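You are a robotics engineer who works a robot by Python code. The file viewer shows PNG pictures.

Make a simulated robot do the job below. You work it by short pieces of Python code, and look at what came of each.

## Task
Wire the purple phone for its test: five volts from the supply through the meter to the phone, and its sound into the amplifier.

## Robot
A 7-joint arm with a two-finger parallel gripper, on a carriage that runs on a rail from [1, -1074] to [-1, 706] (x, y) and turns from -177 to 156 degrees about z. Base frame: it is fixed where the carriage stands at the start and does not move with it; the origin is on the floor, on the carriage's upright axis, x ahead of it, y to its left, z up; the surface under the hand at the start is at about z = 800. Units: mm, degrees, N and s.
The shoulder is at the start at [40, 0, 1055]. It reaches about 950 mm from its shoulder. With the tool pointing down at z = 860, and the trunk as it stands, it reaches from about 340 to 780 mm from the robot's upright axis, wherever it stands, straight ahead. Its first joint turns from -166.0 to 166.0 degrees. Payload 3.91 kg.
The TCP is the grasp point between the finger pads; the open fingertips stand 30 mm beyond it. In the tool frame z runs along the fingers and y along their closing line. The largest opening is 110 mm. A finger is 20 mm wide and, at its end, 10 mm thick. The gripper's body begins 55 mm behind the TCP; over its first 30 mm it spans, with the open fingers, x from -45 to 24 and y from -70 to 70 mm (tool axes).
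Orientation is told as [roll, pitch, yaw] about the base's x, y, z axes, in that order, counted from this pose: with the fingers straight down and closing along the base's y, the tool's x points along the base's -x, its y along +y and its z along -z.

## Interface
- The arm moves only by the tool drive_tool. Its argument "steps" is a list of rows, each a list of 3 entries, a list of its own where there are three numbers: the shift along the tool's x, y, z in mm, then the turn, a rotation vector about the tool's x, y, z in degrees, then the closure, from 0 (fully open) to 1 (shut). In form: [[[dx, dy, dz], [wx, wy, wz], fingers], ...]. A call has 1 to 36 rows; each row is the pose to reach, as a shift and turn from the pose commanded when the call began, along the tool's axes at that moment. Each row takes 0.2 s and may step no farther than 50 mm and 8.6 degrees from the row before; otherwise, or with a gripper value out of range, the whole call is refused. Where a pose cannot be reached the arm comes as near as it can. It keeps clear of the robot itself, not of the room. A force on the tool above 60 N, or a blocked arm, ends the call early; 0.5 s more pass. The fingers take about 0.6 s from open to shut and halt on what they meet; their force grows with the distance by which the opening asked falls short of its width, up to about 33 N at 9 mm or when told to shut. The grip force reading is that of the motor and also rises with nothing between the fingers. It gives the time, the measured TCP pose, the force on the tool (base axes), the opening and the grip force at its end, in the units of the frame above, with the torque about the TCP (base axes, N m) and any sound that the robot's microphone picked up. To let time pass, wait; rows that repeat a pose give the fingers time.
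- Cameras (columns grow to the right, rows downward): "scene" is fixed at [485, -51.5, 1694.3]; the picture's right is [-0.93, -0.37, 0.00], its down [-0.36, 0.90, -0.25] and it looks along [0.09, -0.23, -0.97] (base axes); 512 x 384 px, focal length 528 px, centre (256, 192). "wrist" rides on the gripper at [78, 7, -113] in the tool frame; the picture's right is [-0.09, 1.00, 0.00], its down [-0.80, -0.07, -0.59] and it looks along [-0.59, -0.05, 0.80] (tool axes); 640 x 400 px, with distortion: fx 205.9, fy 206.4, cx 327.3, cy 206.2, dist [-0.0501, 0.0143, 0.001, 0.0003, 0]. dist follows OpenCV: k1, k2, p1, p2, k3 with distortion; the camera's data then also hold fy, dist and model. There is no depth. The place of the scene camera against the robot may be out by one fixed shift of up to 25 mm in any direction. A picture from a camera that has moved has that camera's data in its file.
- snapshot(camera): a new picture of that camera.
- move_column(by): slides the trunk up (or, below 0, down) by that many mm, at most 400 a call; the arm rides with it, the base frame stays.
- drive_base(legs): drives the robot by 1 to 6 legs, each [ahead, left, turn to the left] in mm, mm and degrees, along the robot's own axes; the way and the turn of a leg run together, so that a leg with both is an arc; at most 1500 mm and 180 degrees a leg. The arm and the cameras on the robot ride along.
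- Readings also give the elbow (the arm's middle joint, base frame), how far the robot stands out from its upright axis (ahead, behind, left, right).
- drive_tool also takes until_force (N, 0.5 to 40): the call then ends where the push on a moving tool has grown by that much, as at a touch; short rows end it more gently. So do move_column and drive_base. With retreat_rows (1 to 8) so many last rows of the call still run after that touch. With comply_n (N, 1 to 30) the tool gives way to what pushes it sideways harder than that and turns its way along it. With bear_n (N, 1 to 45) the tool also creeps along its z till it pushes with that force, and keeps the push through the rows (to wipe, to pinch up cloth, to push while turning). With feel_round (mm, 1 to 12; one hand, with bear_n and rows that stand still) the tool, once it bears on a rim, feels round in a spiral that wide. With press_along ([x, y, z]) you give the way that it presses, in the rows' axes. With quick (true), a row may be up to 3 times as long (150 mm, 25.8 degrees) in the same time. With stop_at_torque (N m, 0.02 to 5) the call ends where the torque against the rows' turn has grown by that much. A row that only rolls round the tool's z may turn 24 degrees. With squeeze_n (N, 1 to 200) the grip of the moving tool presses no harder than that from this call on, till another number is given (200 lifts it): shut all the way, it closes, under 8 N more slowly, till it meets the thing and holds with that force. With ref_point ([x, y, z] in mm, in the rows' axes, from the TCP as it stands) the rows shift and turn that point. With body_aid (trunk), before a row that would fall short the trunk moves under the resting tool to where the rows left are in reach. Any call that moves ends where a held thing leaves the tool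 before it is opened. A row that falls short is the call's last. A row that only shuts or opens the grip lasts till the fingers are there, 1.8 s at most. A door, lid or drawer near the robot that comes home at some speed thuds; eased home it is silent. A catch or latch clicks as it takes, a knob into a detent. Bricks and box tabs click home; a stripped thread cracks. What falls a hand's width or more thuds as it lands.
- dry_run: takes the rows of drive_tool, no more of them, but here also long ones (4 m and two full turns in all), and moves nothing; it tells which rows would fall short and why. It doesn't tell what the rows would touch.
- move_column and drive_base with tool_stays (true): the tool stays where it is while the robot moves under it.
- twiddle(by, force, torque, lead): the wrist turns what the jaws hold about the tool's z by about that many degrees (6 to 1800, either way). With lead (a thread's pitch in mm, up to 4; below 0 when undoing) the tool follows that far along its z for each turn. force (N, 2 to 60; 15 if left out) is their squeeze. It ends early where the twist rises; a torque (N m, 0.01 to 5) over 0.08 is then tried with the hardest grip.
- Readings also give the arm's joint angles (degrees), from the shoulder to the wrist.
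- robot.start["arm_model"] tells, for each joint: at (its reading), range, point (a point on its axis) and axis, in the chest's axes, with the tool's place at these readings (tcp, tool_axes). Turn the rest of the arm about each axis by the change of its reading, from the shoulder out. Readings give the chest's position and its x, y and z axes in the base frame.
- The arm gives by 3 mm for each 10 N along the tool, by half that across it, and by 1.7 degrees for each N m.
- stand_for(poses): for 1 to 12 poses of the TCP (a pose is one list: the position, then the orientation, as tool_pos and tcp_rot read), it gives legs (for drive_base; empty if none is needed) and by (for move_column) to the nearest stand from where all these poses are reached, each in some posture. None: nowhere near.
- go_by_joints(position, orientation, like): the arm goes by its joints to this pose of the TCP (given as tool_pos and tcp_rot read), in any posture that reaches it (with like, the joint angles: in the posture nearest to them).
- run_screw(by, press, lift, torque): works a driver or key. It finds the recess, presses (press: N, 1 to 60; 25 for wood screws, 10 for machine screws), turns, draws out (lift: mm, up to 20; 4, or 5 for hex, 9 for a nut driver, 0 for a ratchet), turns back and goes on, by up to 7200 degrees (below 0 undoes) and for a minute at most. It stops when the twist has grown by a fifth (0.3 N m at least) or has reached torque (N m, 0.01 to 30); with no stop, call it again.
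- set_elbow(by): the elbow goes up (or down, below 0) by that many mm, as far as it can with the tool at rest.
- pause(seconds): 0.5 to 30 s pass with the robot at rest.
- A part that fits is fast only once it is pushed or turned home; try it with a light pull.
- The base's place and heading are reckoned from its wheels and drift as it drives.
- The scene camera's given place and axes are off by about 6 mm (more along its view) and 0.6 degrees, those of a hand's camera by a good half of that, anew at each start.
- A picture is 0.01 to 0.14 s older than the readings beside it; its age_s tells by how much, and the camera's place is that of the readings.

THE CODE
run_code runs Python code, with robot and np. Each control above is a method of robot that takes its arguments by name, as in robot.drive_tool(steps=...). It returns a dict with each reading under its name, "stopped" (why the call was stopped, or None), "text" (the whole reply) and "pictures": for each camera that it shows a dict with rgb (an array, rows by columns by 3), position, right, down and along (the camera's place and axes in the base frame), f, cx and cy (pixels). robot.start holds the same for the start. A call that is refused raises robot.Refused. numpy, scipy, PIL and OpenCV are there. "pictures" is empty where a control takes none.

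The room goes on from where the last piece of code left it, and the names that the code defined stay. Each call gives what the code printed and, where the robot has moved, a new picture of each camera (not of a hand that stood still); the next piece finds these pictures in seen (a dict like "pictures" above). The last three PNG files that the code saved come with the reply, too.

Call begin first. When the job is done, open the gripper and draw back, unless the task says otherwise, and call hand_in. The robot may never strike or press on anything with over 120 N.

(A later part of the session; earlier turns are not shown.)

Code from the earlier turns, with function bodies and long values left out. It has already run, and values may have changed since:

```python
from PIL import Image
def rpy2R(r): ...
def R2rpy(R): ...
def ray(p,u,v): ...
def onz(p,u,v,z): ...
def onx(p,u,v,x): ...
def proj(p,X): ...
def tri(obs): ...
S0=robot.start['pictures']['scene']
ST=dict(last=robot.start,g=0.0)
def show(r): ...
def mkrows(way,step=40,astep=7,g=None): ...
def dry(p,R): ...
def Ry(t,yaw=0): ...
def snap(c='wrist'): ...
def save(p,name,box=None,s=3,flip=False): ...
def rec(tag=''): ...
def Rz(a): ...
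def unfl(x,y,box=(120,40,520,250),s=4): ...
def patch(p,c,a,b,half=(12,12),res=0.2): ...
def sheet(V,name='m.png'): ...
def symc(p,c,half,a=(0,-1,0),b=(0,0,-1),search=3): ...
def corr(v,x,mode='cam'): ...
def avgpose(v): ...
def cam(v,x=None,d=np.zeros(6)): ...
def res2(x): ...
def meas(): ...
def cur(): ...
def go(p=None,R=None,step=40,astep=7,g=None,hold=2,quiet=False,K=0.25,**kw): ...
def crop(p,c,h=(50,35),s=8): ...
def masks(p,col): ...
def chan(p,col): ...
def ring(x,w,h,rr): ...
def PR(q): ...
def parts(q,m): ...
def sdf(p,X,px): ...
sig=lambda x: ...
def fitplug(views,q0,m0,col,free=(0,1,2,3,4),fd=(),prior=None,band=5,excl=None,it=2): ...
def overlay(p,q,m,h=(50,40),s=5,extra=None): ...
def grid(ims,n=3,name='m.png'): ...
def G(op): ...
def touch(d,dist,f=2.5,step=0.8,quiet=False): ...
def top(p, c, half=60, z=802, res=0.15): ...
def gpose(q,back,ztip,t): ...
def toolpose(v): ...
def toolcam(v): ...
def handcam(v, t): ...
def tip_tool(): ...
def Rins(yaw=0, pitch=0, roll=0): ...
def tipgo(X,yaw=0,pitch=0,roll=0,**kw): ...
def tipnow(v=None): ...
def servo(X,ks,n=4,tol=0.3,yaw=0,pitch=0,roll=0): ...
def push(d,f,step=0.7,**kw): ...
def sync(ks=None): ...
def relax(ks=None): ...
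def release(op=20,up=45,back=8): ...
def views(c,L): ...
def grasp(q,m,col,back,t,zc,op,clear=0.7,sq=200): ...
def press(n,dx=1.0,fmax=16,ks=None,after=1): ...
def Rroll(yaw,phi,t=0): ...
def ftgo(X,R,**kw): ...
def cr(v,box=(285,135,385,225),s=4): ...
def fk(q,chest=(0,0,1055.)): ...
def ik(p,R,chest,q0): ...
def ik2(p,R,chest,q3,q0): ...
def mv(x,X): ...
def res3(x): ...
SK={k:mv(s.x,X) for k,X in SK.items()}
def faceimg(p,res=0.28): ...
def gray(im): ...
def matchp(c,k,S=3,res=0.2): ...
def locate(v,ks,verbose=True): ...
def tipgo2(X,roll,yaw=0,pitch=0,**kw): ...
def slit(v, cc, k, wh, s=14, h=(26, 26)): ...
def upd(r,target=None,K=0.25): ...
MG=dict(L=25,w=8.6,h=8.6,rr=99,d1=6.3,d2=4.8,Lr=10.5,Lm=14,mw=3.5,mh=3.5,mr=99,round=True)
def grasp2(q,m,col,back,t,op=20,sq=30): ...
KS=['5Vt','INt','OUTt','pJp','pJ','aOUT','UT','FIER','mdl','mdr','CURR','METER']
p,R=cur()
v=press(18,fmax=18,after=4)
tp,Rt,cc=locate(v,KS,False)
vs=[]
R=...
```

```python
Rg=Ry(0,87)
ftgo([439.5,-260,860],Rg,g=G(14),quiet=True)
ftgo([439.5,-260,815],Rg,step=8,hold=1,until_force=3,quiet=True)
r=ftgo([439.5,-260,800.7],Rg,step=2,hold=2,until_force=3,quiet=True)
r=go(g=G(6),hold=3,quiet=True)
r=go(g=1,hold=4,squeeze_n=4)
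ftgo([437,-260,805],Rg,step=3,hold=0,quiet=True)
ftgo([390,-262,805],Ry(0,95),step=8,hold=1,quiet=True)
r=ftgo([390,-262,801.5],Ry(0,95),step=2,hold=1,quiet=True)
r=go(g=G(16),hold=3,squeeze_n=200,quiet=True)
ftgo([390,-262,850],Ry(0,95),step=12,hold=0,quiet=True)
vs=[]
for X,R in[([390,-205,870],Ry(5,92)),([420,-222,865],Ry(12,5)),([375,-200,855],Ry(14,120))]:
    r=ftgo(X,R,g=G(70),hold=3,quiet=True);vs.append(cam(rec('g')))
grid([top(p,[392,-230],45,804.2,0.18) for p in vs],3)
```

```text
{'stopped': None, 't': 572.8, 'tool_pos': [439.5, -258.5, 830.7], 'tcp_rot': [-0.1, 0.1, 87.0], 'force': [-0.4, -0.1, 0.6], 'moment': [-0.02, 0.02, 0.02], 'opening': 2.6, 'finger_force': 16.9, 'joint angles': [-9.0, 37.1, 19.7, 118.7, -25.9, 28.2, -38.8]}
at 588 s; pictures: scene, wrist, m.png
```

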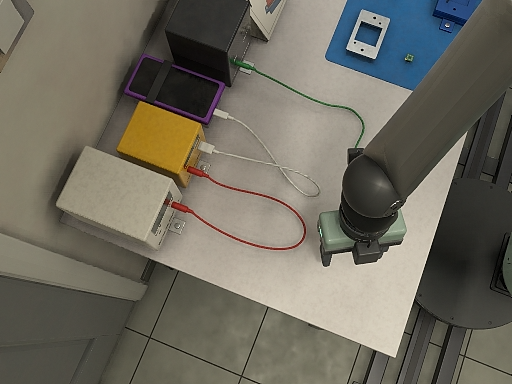

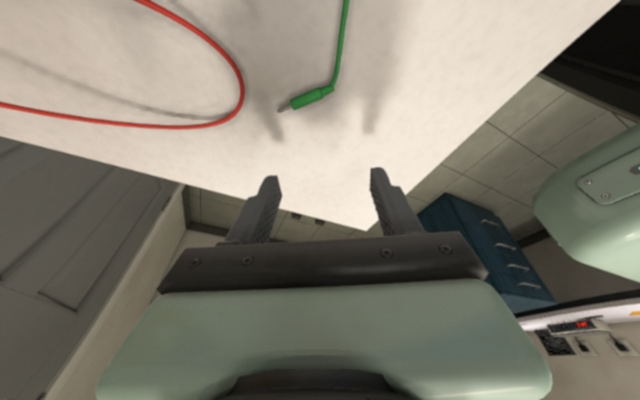

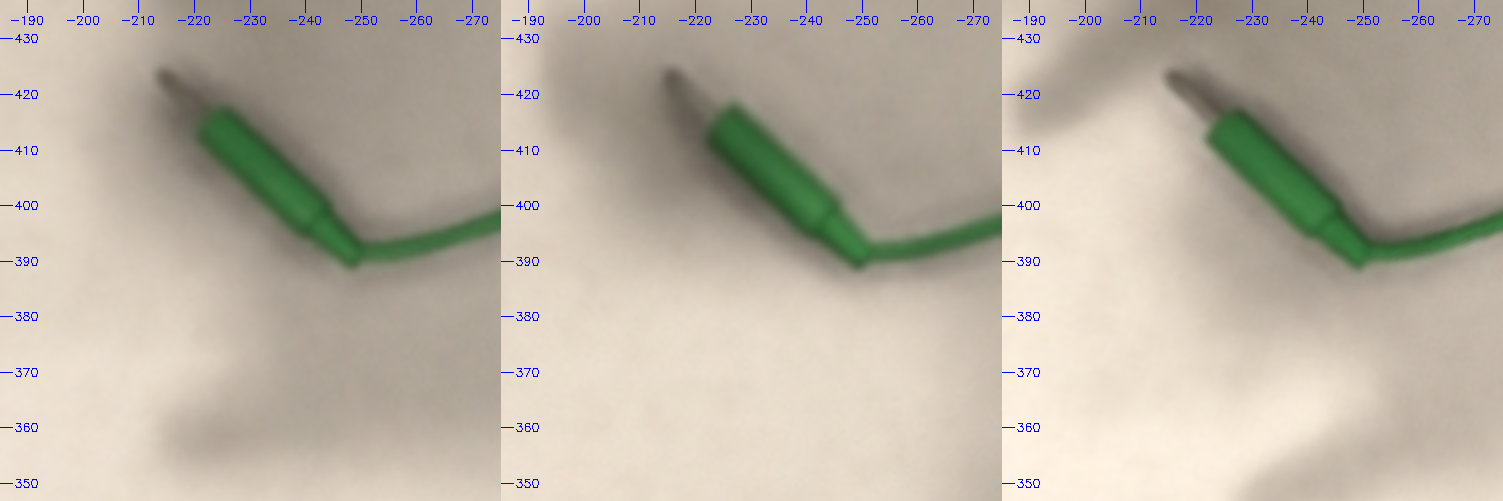

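```python
q2,_,e=fitplug(vs,[414.8,-224,804.3,46,0,0],MG,'g');print(q2,e)
ftgo([400,-225,860],Ry(13,80),quiet=True,hold=0,g=G(20))
HOLD=grasp2(q2,MG,'g',16,13)
HOLD['q'][2]=1.85
```

```text
[ 414.59 -224.49  804.29   46.9    -1.14    0.  ] 0.20380737802813512
{'stopped': "stopped in row 8: the force on the tool changed by as much as was asked; the commanded pose now lies on the row's line, as far along as the tool got", 't': 595.8, 'tool_pos': [398.4, -241.3, 832.0], 'tcp_rot': [-0.1, -13.1, 46.8], 'force': [-0.9, 0.7, 1.1], 'moment': [0.02, 0.02, -0.02], 'opening': 19.7, 'finger_force': 0.1, 'joint angles': [-19.1, 30.9, 10.3, 131.9, -12.7, 5.3, -6.8]}
ft [ 402.77 -235.49  802.43] want 802.3995105434386 [ -0.14 -13.09  46.79]
before [17.48 -0.12  2.05  0.28  0.    0.  ] 0.14437263941920073
{'stopped': None, 't': 597.5, 'tool_pos': [398.4, -241.3, 832.0], 'tcp_rot': [-0.1, -13.1, 46.8], 'force': [0.0, -0.4, 0.7], 'moment': [0.0, 0.0, 0.0], 'opening': 7.6, 'finger_force': 33.1, 'joint angles': [-19.1, 30.9, 10.3, 131.9, -12.7, 5.3, -6.8]}
at 599 s; pictures: scene, wrist, m.png
```

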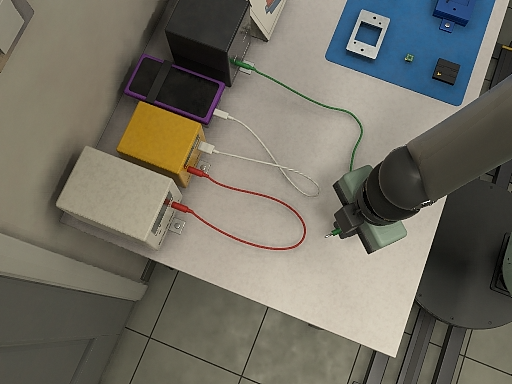

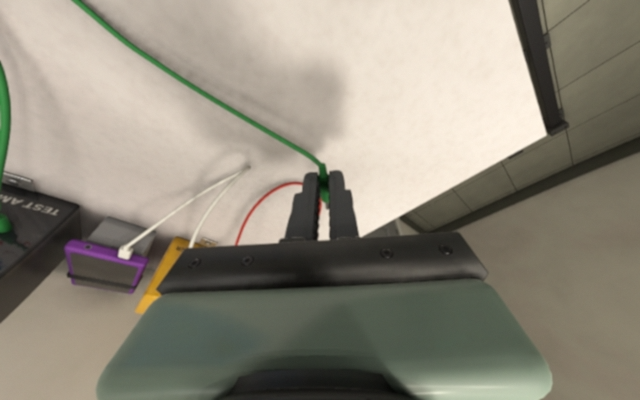

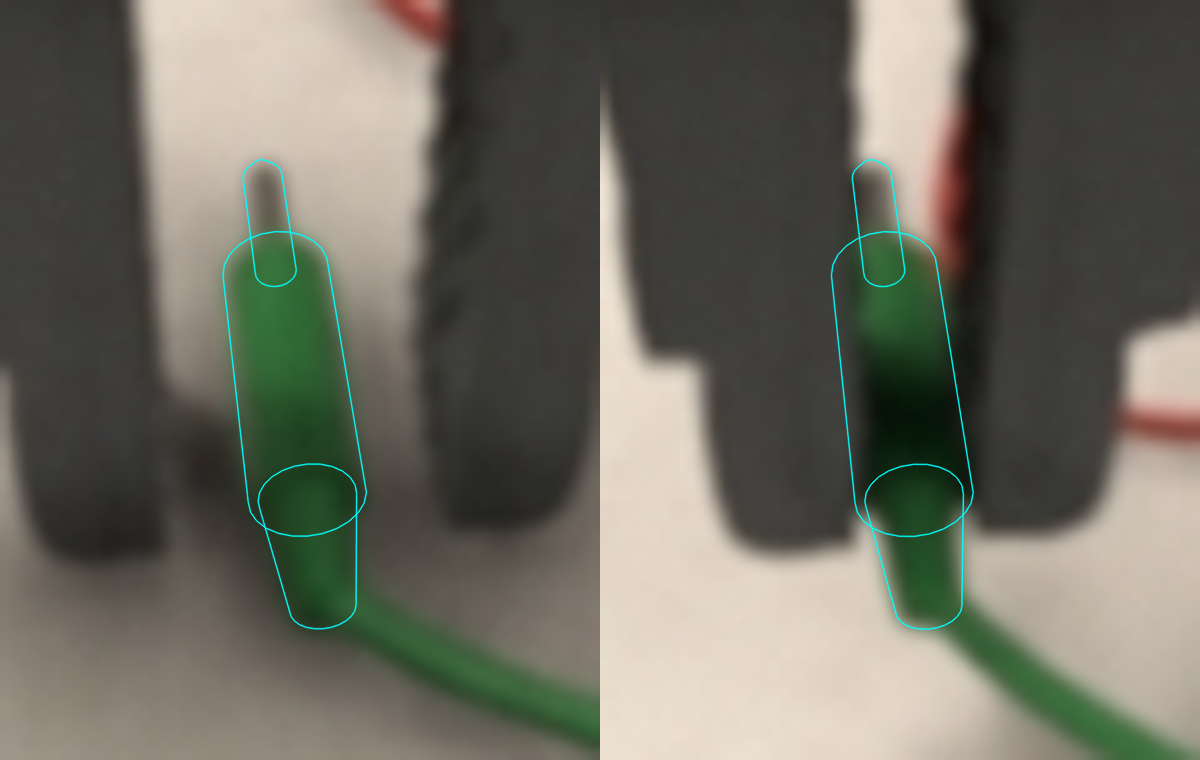

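```python
tipgo([430,-235,935],45,step=12,astep=5,hold=0,quiet=True)
tipgo([500,-370,935],25,step=12,astep=5,hold=0,quiet=True)
tipgo([590,-392,900],0,step=12,astep=5,hold=0,quiet=True)
TJ=SK['pJ']+[0,0.5,-0.25]
r=tipgo(TJ-[22,0,0],0,step=10,astep=5,hold=3)
KS=['12V','12Vt','5Vt','INt','OUTt','aOUT','aOUTt','aINt','AMPL','TEST','mdl','mdr','METER']
v=rec('pre');tp,Rt,cc=locate(v,KS);ST['cmd']=(tp,Rt)
tipgo(TJ-[3.5,0,0],step=3,hold=3,K=0,until_force=4,quiet=True)
v,cc=servo(TJ-[3,0,0],KS,n=5,tol=0.3)
locate(v,KS);slit(v,cc,'pJ',(4.2,4.2,9))
```

```text
{'stopped': None, 't': 608.5, 'tool_pos': [609.9, -381.3, 876.1], 'tcp_rot': [-0.1, -12.9, 0.1], 'force': [0.3, -0.3, -0.1], 'moment': [-0.03, -0.03, 0.01], 'opening': 7.6, 'finger_force': 33.5, 'joint angles': [-6.4, 38.8, 1.3, 101.0, -5.5, 27.5, 11.9]}
   12V 0.0 [-0.38  0.89];   12Vt 0.97 [-0.07  0.53];   5Vt 0.94 [-0.15  0.78];   INt 0.86 [0.07 1.22];   OUTt 0.35 [0.06 0.16];   aOUT 0.05 [0.3  0.74];   AMPL 0.84 [1.05 0.43];   TEST 0.94 [0.83 0.77];   METER 0.83 [0.39 0.85];
n 6 d [ 0.14  0.55  0.5  -0.04 -0.05  0.02] tip [ 648.35 -381.41  849.21] rpy [ -0.1  -12.93   0.01] est tip [ 648.39 -382.33  849.15]
err [ 0.29 -0.24  0.63] [ -0.06 -12.9    0.02]
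err [ 0.17 -0.18 -0.77] [  0.15 -13.48  -0.  ]
err [0.28 0.63 0.19] [  0.43 -12.74  -0.07]
err [-0.58 -0.27  0.15] [ -0.06 -12.89   0.03]
   12V 0.0 [0.3  0.19];   5Vt 0.94 [0.4  0.13];   INt 0.86 [0.39 0.52];   OUTt 0.88 [0.2  0.09];   aOUT 0.05 [-0.39 -0.22];   aOUTt 0.97 [-0.05 -0.4 ];   aINt 0.97 [ 0.06 -0.48];   AMPL 0.8 [ 0.29 -0.55];   TEST 0.93 [ 0.31 -0.57];   mdl 0.97 [ 0.54 -0.32];   mdr 0.42 [-0.59 -0.23];   METER 0.64 [0.83 0.32];
n 9 d [-0.31  0.31 -0.03 -0.   -0.01  0.08] tip [ 668.07 -382.41  849.17] rpy [ -0.06 -12.89   0.03] est tip [ 668.07 -382.41  849.17]
at 613 s; pictures: scene, wrist, m.png
```

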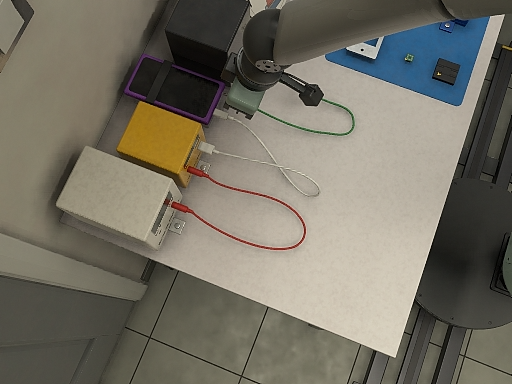

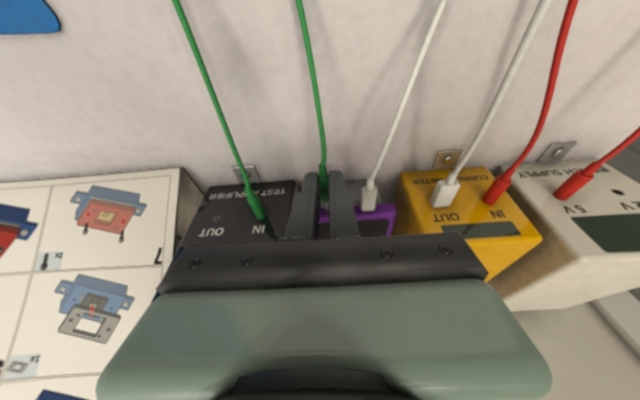

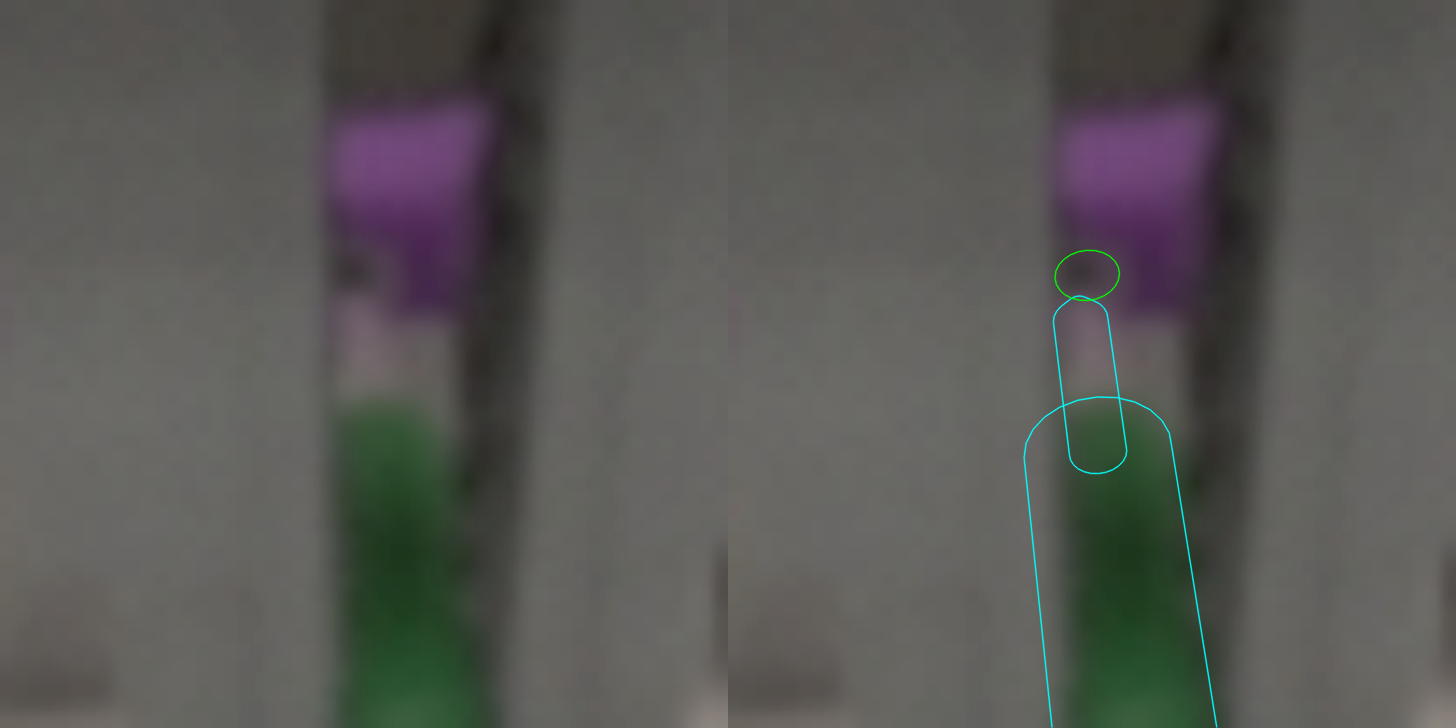

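```python
r=push([12,-0.2,0.1],3,step=0.6)
v,cc=sync();print(tipnow())
if tipnow()[0]>672.5: v=press(20,fmax=17,after=3)
tp,Rt,cc=locate(v,KS,False);slit(v,cc,'pJ',(4.2,4.2,9))
```

```text
{'stopped': "stopped in row 15: the force on the tool changed by as much as was asked; the commanded pose now lies on the row's line, as far along as the tool got", 't': 616.9, 'tool_pos': [636.2, -382.2, 877.8], 'tcp_rot': [-0.1, -12.9, 0.1], 'force': [-0.4, 1.2, -0.4], 'moment': [0.03, 0.03, 0.04], 'opening': 7.6, 'finger_force': 33.2, 'joint angles': [-5.7, 41.6, 1.7, 95.3, -5.3, 30.4, 11.1]}
push True [-0.4, 1.2, -0.4] [0.03, 0.03, 0.04] 7.6 tip [ 674.38 -382.19  850.35]
[ 674.25 -382.29  849.27]
cmd [ 675.25 -382.29  849.27] seen [ 674.43 -382.33  849.24] F [-2.7, 2.0, -0.7] M [0.03, 0.04, 0.07] 7.6 []
cmd [ 676.25 -382.29  849.27] seen [ 675.09 -382.37  849.2 ] F [-2.8, 2.0, 0.5] M [0.04, 0.03, 0.02] 7.6 []
cmd [ 677.25 -382.29  849.27] seen [ 675.43 -382.35  849.18] F [-4.8, 1.9, 0.7] M [0.02, 0.11, 0.03] 7.6 []
cmd [ 678.25 -382.29  849.27] seen [ 677.46 -382.39  849.16] F [-3.5, 1.8, -0.3] M [0.04, 0.06, 0.06] 7.6 []
cmd [ 679.25 -382.29  849.27] seen [ 677.45 -382.36  849.17] F [-3.3, 0.8, -0.9] M [0.06, 0.09, 0.05] 7.6 []
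cmd [ 680.25 -382.29  849.27] seen [ 678.31 -382.31  849.28] F [-4.2, 1.0, 0.4] M [0.04, 0.11, 0.03] 7.6 []
cmd [ 681.25 -382.29  849.27] seen [ 679.13 -382.31  849.23] F [-6.7, 2.5, 0.9] M [0.07, 0.17, 0.05] 7.6 []
cmd [ 682.25 -382.29  849.27] seen [ 679.51 -382.4   849.15] F [-7.3, 0.8, 0.2] M [0.06, 0.2, 0.04] 7.6 []
cmd [ 683.25 -382.29  849.27] seen [ 679.96 -382.36  849.25] F [-8.8, 1.7, 1.3] M [0.04, 0.23, 0.07] 7.6 []
cmd [ 684.25 -382.29  849.27] seen [ 680.16 -382.35  849.17] F [-10.1, 2.2, 0.5] M [-0.01, 0.19, 0.04] 7.6 []
cmd [ 685.25 -382.29  849.27] seen [ 680.72 -382.46  849.15] F [-11.7, 0.3, 1.4] M [0.04, 0.24, 0.03] 7.6 []
cmd [ 686.25 -382.29  849.27] seen [ 680.89 -382.43  849.1 ] F [-12.7, 1.1, 1.8] M [0.01, 0.26, 0.03] 7.6 []
cmd [ 687.25 -382.29  849.27] seen [ 683.79 -382.39  849.12] F [-8.8, 1.5, 1.0] M [0.09, 0.21, 0.04] 7.6 ['heard: snap']
cmd [ 688.25 -382.29  849.27] seen [ 684.56 -382.39  849.08] F [-9.3, 2.0, 0.0] M [0.06, 0.18, 0.07] 7.6 []
cmd [ 689.25 -382.29  849.27] seen [ 684.71 -382.41  849.01] F [-10.6, 1.6, 2.1] M [0.03, 0.24, 0.08] 7.6 []
cmd [ 690.25 -382.29  849.27] seen [ 684.74 -382.42  848.99] F [-13.7, 1.7, 2.0] M [0.09, 0.25, 0.07] 7.6 []
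at 631 s; pictures: scene, wrist, m.png
```

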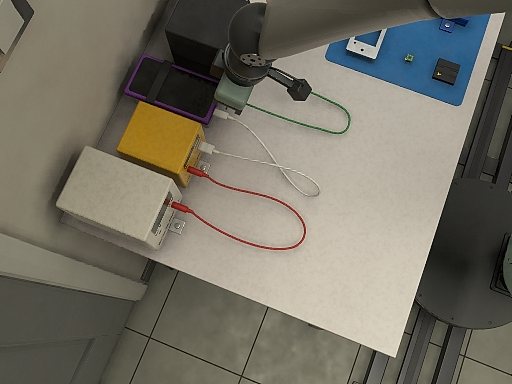

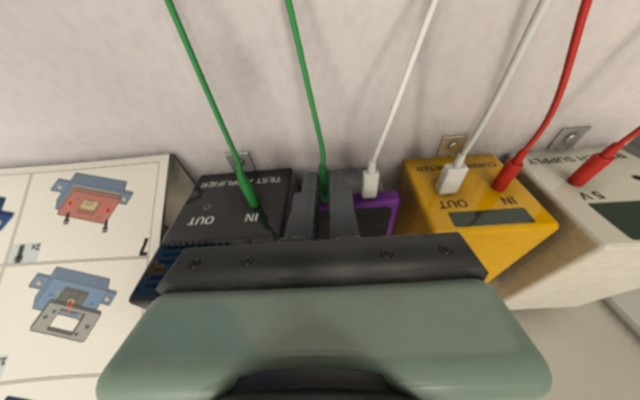

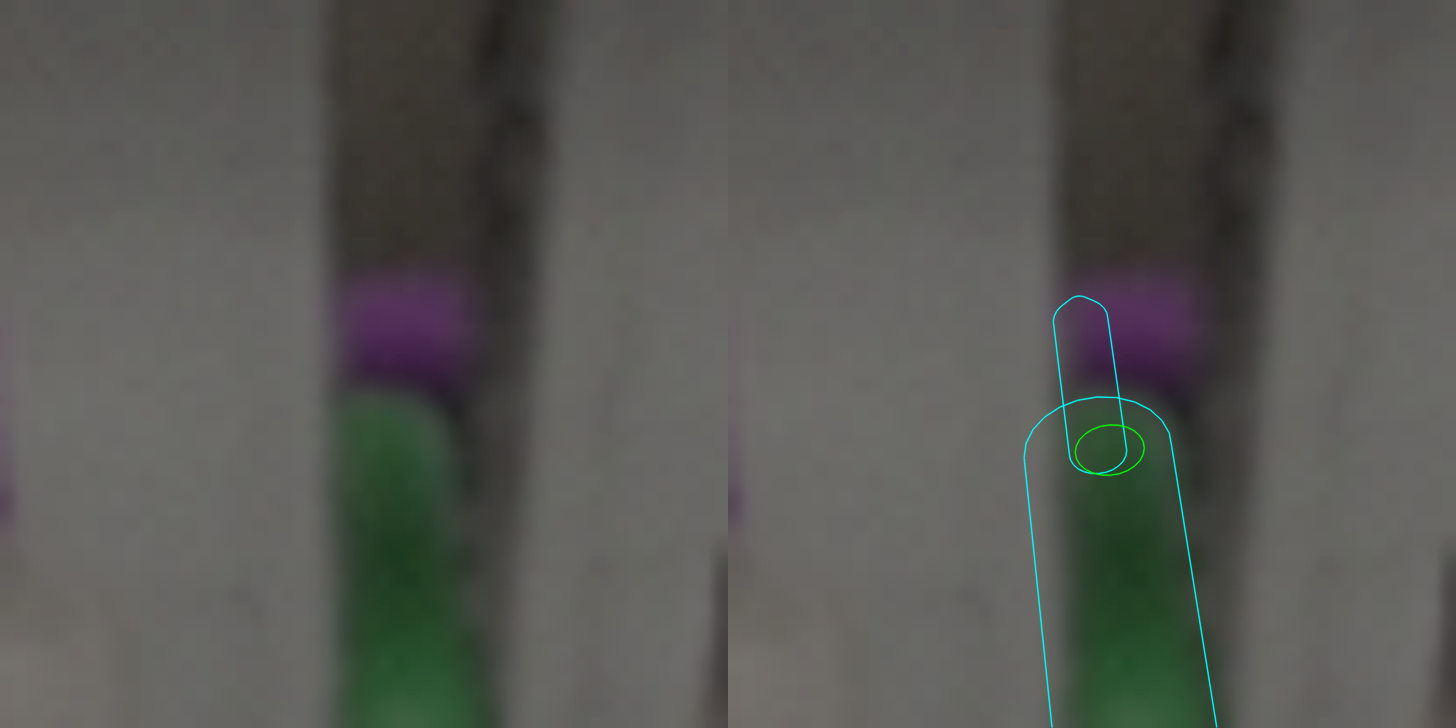

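```python
relax();r=go(g=G(16),hold=3,squeeze_n=200,quiet=True);release(16,up=70,back=16)
ftgo([600,-390,960],Ry(5,45),quiet=True,hold=0)
ims=[]
for y,ks in[(-365,('aIN','pJ','pC')),(-200,('mOUT','mIN','5V'))]:
    r=ftgo([635,y,925],Ry(5,90),step=15,hold=3,until_force=None,quiet=True) if False else ftgo([635,y,925],Ry(5,90),step=15,hold=3,quiet=True)
    c=cam(rec('chk'))
    for k in ks: ims.append(top(c,[655,SK[k][1]],28,850,0.11))
grid(ims,3)
```

```text
relaxed [-3.4, 1.7, -0.1] [0.07, 0.07, 0.06]
open [0.3, 0.1, 0.1] 16.2
[0.8, 0.9, -1.2]
at 645 s; pictures: scene, wrist, m.png
```

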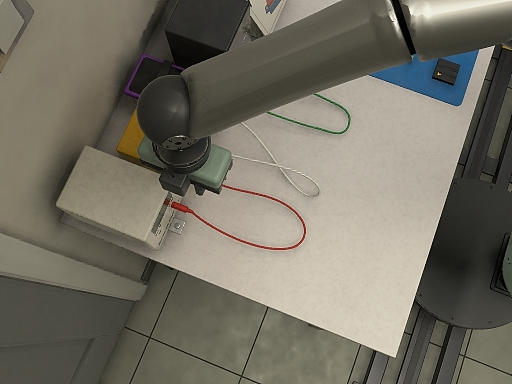

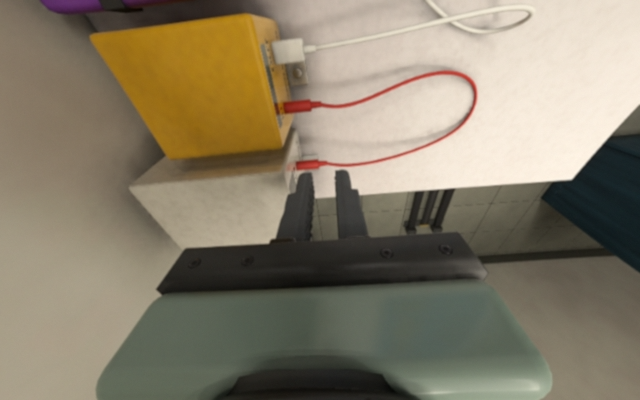

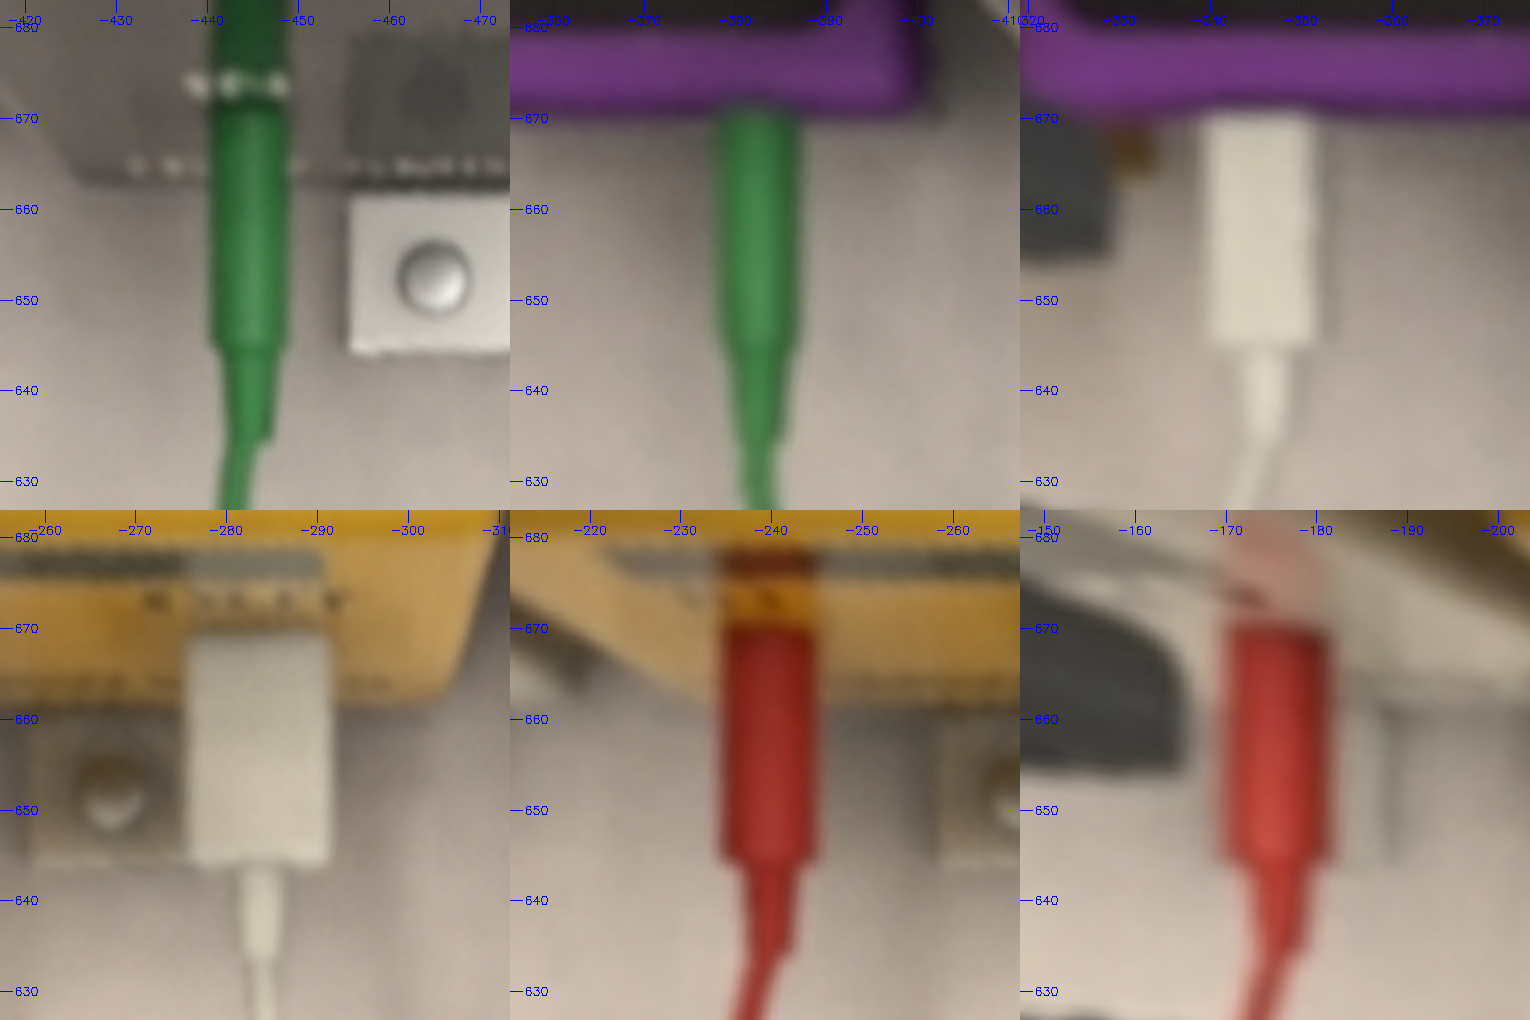

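```python
ftgo([560,-260,1000],Ry(5,60),quiet=True,hold=0)
ftgo([560,-320,985],Ry(22,0),g=0,quiet=True,hold=4)
v=cam(rec('fin'));save(v,'m0.png',(120,60,520,245),4,True)
r=go([420,-560,1170],Ry(0,0),hold=3)
r=robot.pause(seconds=5);print([l for l in r['text'].split('\n') if 'heard' in l or 'force' in l or 'opening' in l])
s_=snap('scene')
Image.fromarray(np.hstack([S0['rgb'],s_['rgb']])).resize((1638,614),Image.LANCZOS).save('m.png')
```

```text
{'stopped': None, 't': 651.7, 'tool_pos': [418.4, -559.5, 1168.3], 'tcp_rot': [-0.1, -0.2, -0.2], 'force': [-0.4, 0.4, 0.6], 'moment': [-0.03, 0.0, 0.01], 'opening': 109.6, 'finger_force': 0.1, 'joint angles': [8.5, -0.2, -7.7, 105.8, 0.0, 74.2, -15.8]}
['force: [-0.2, 0.2, 0.0]', 'mean force: [0.07, 0.07, 0.01]', 'opening: 109.6', 'finger_force: 0.1']
at 657 s; pictures: scene, wrist, m0.png, m.png
```

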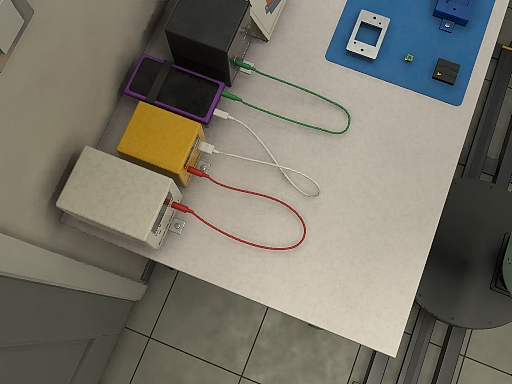

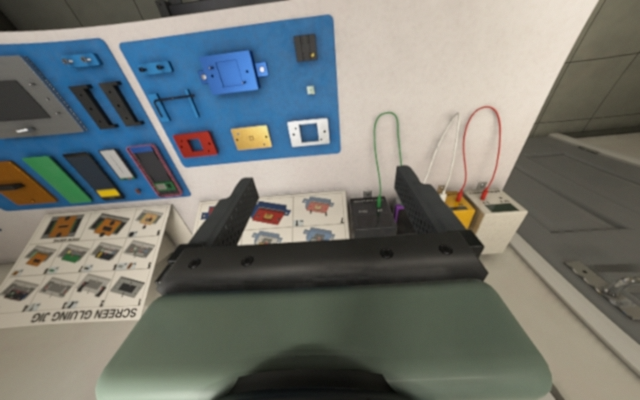

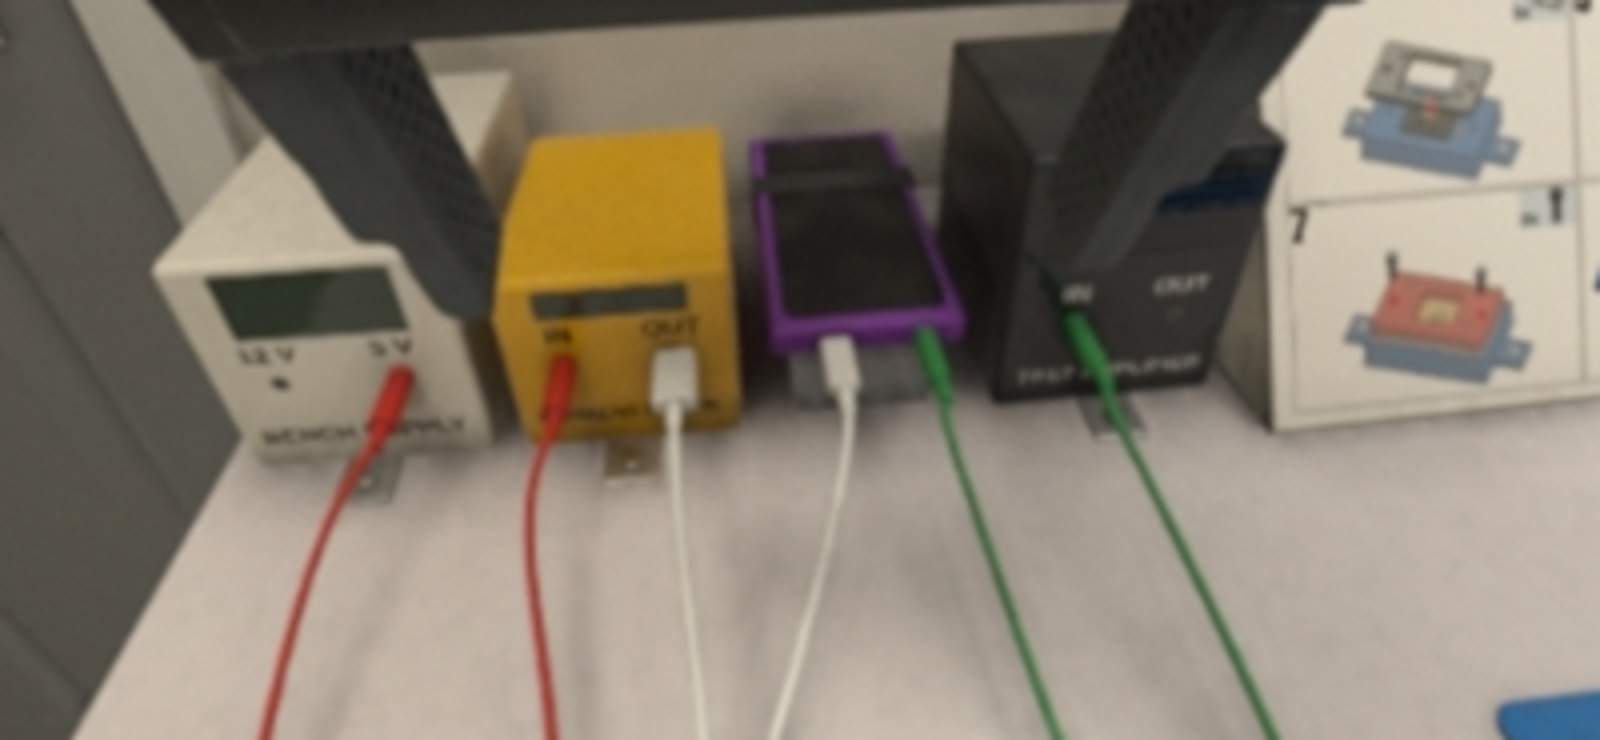

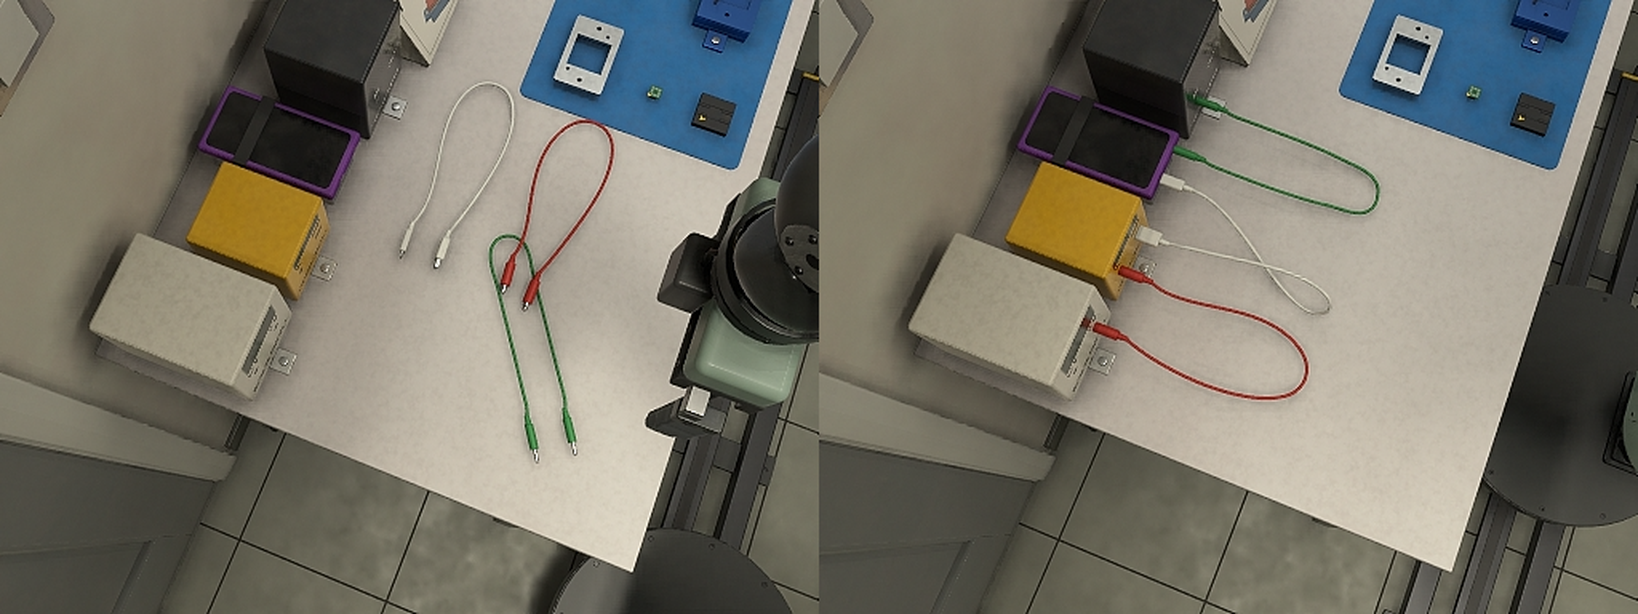

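Request:
hand_in()

```text
Handed in.
```

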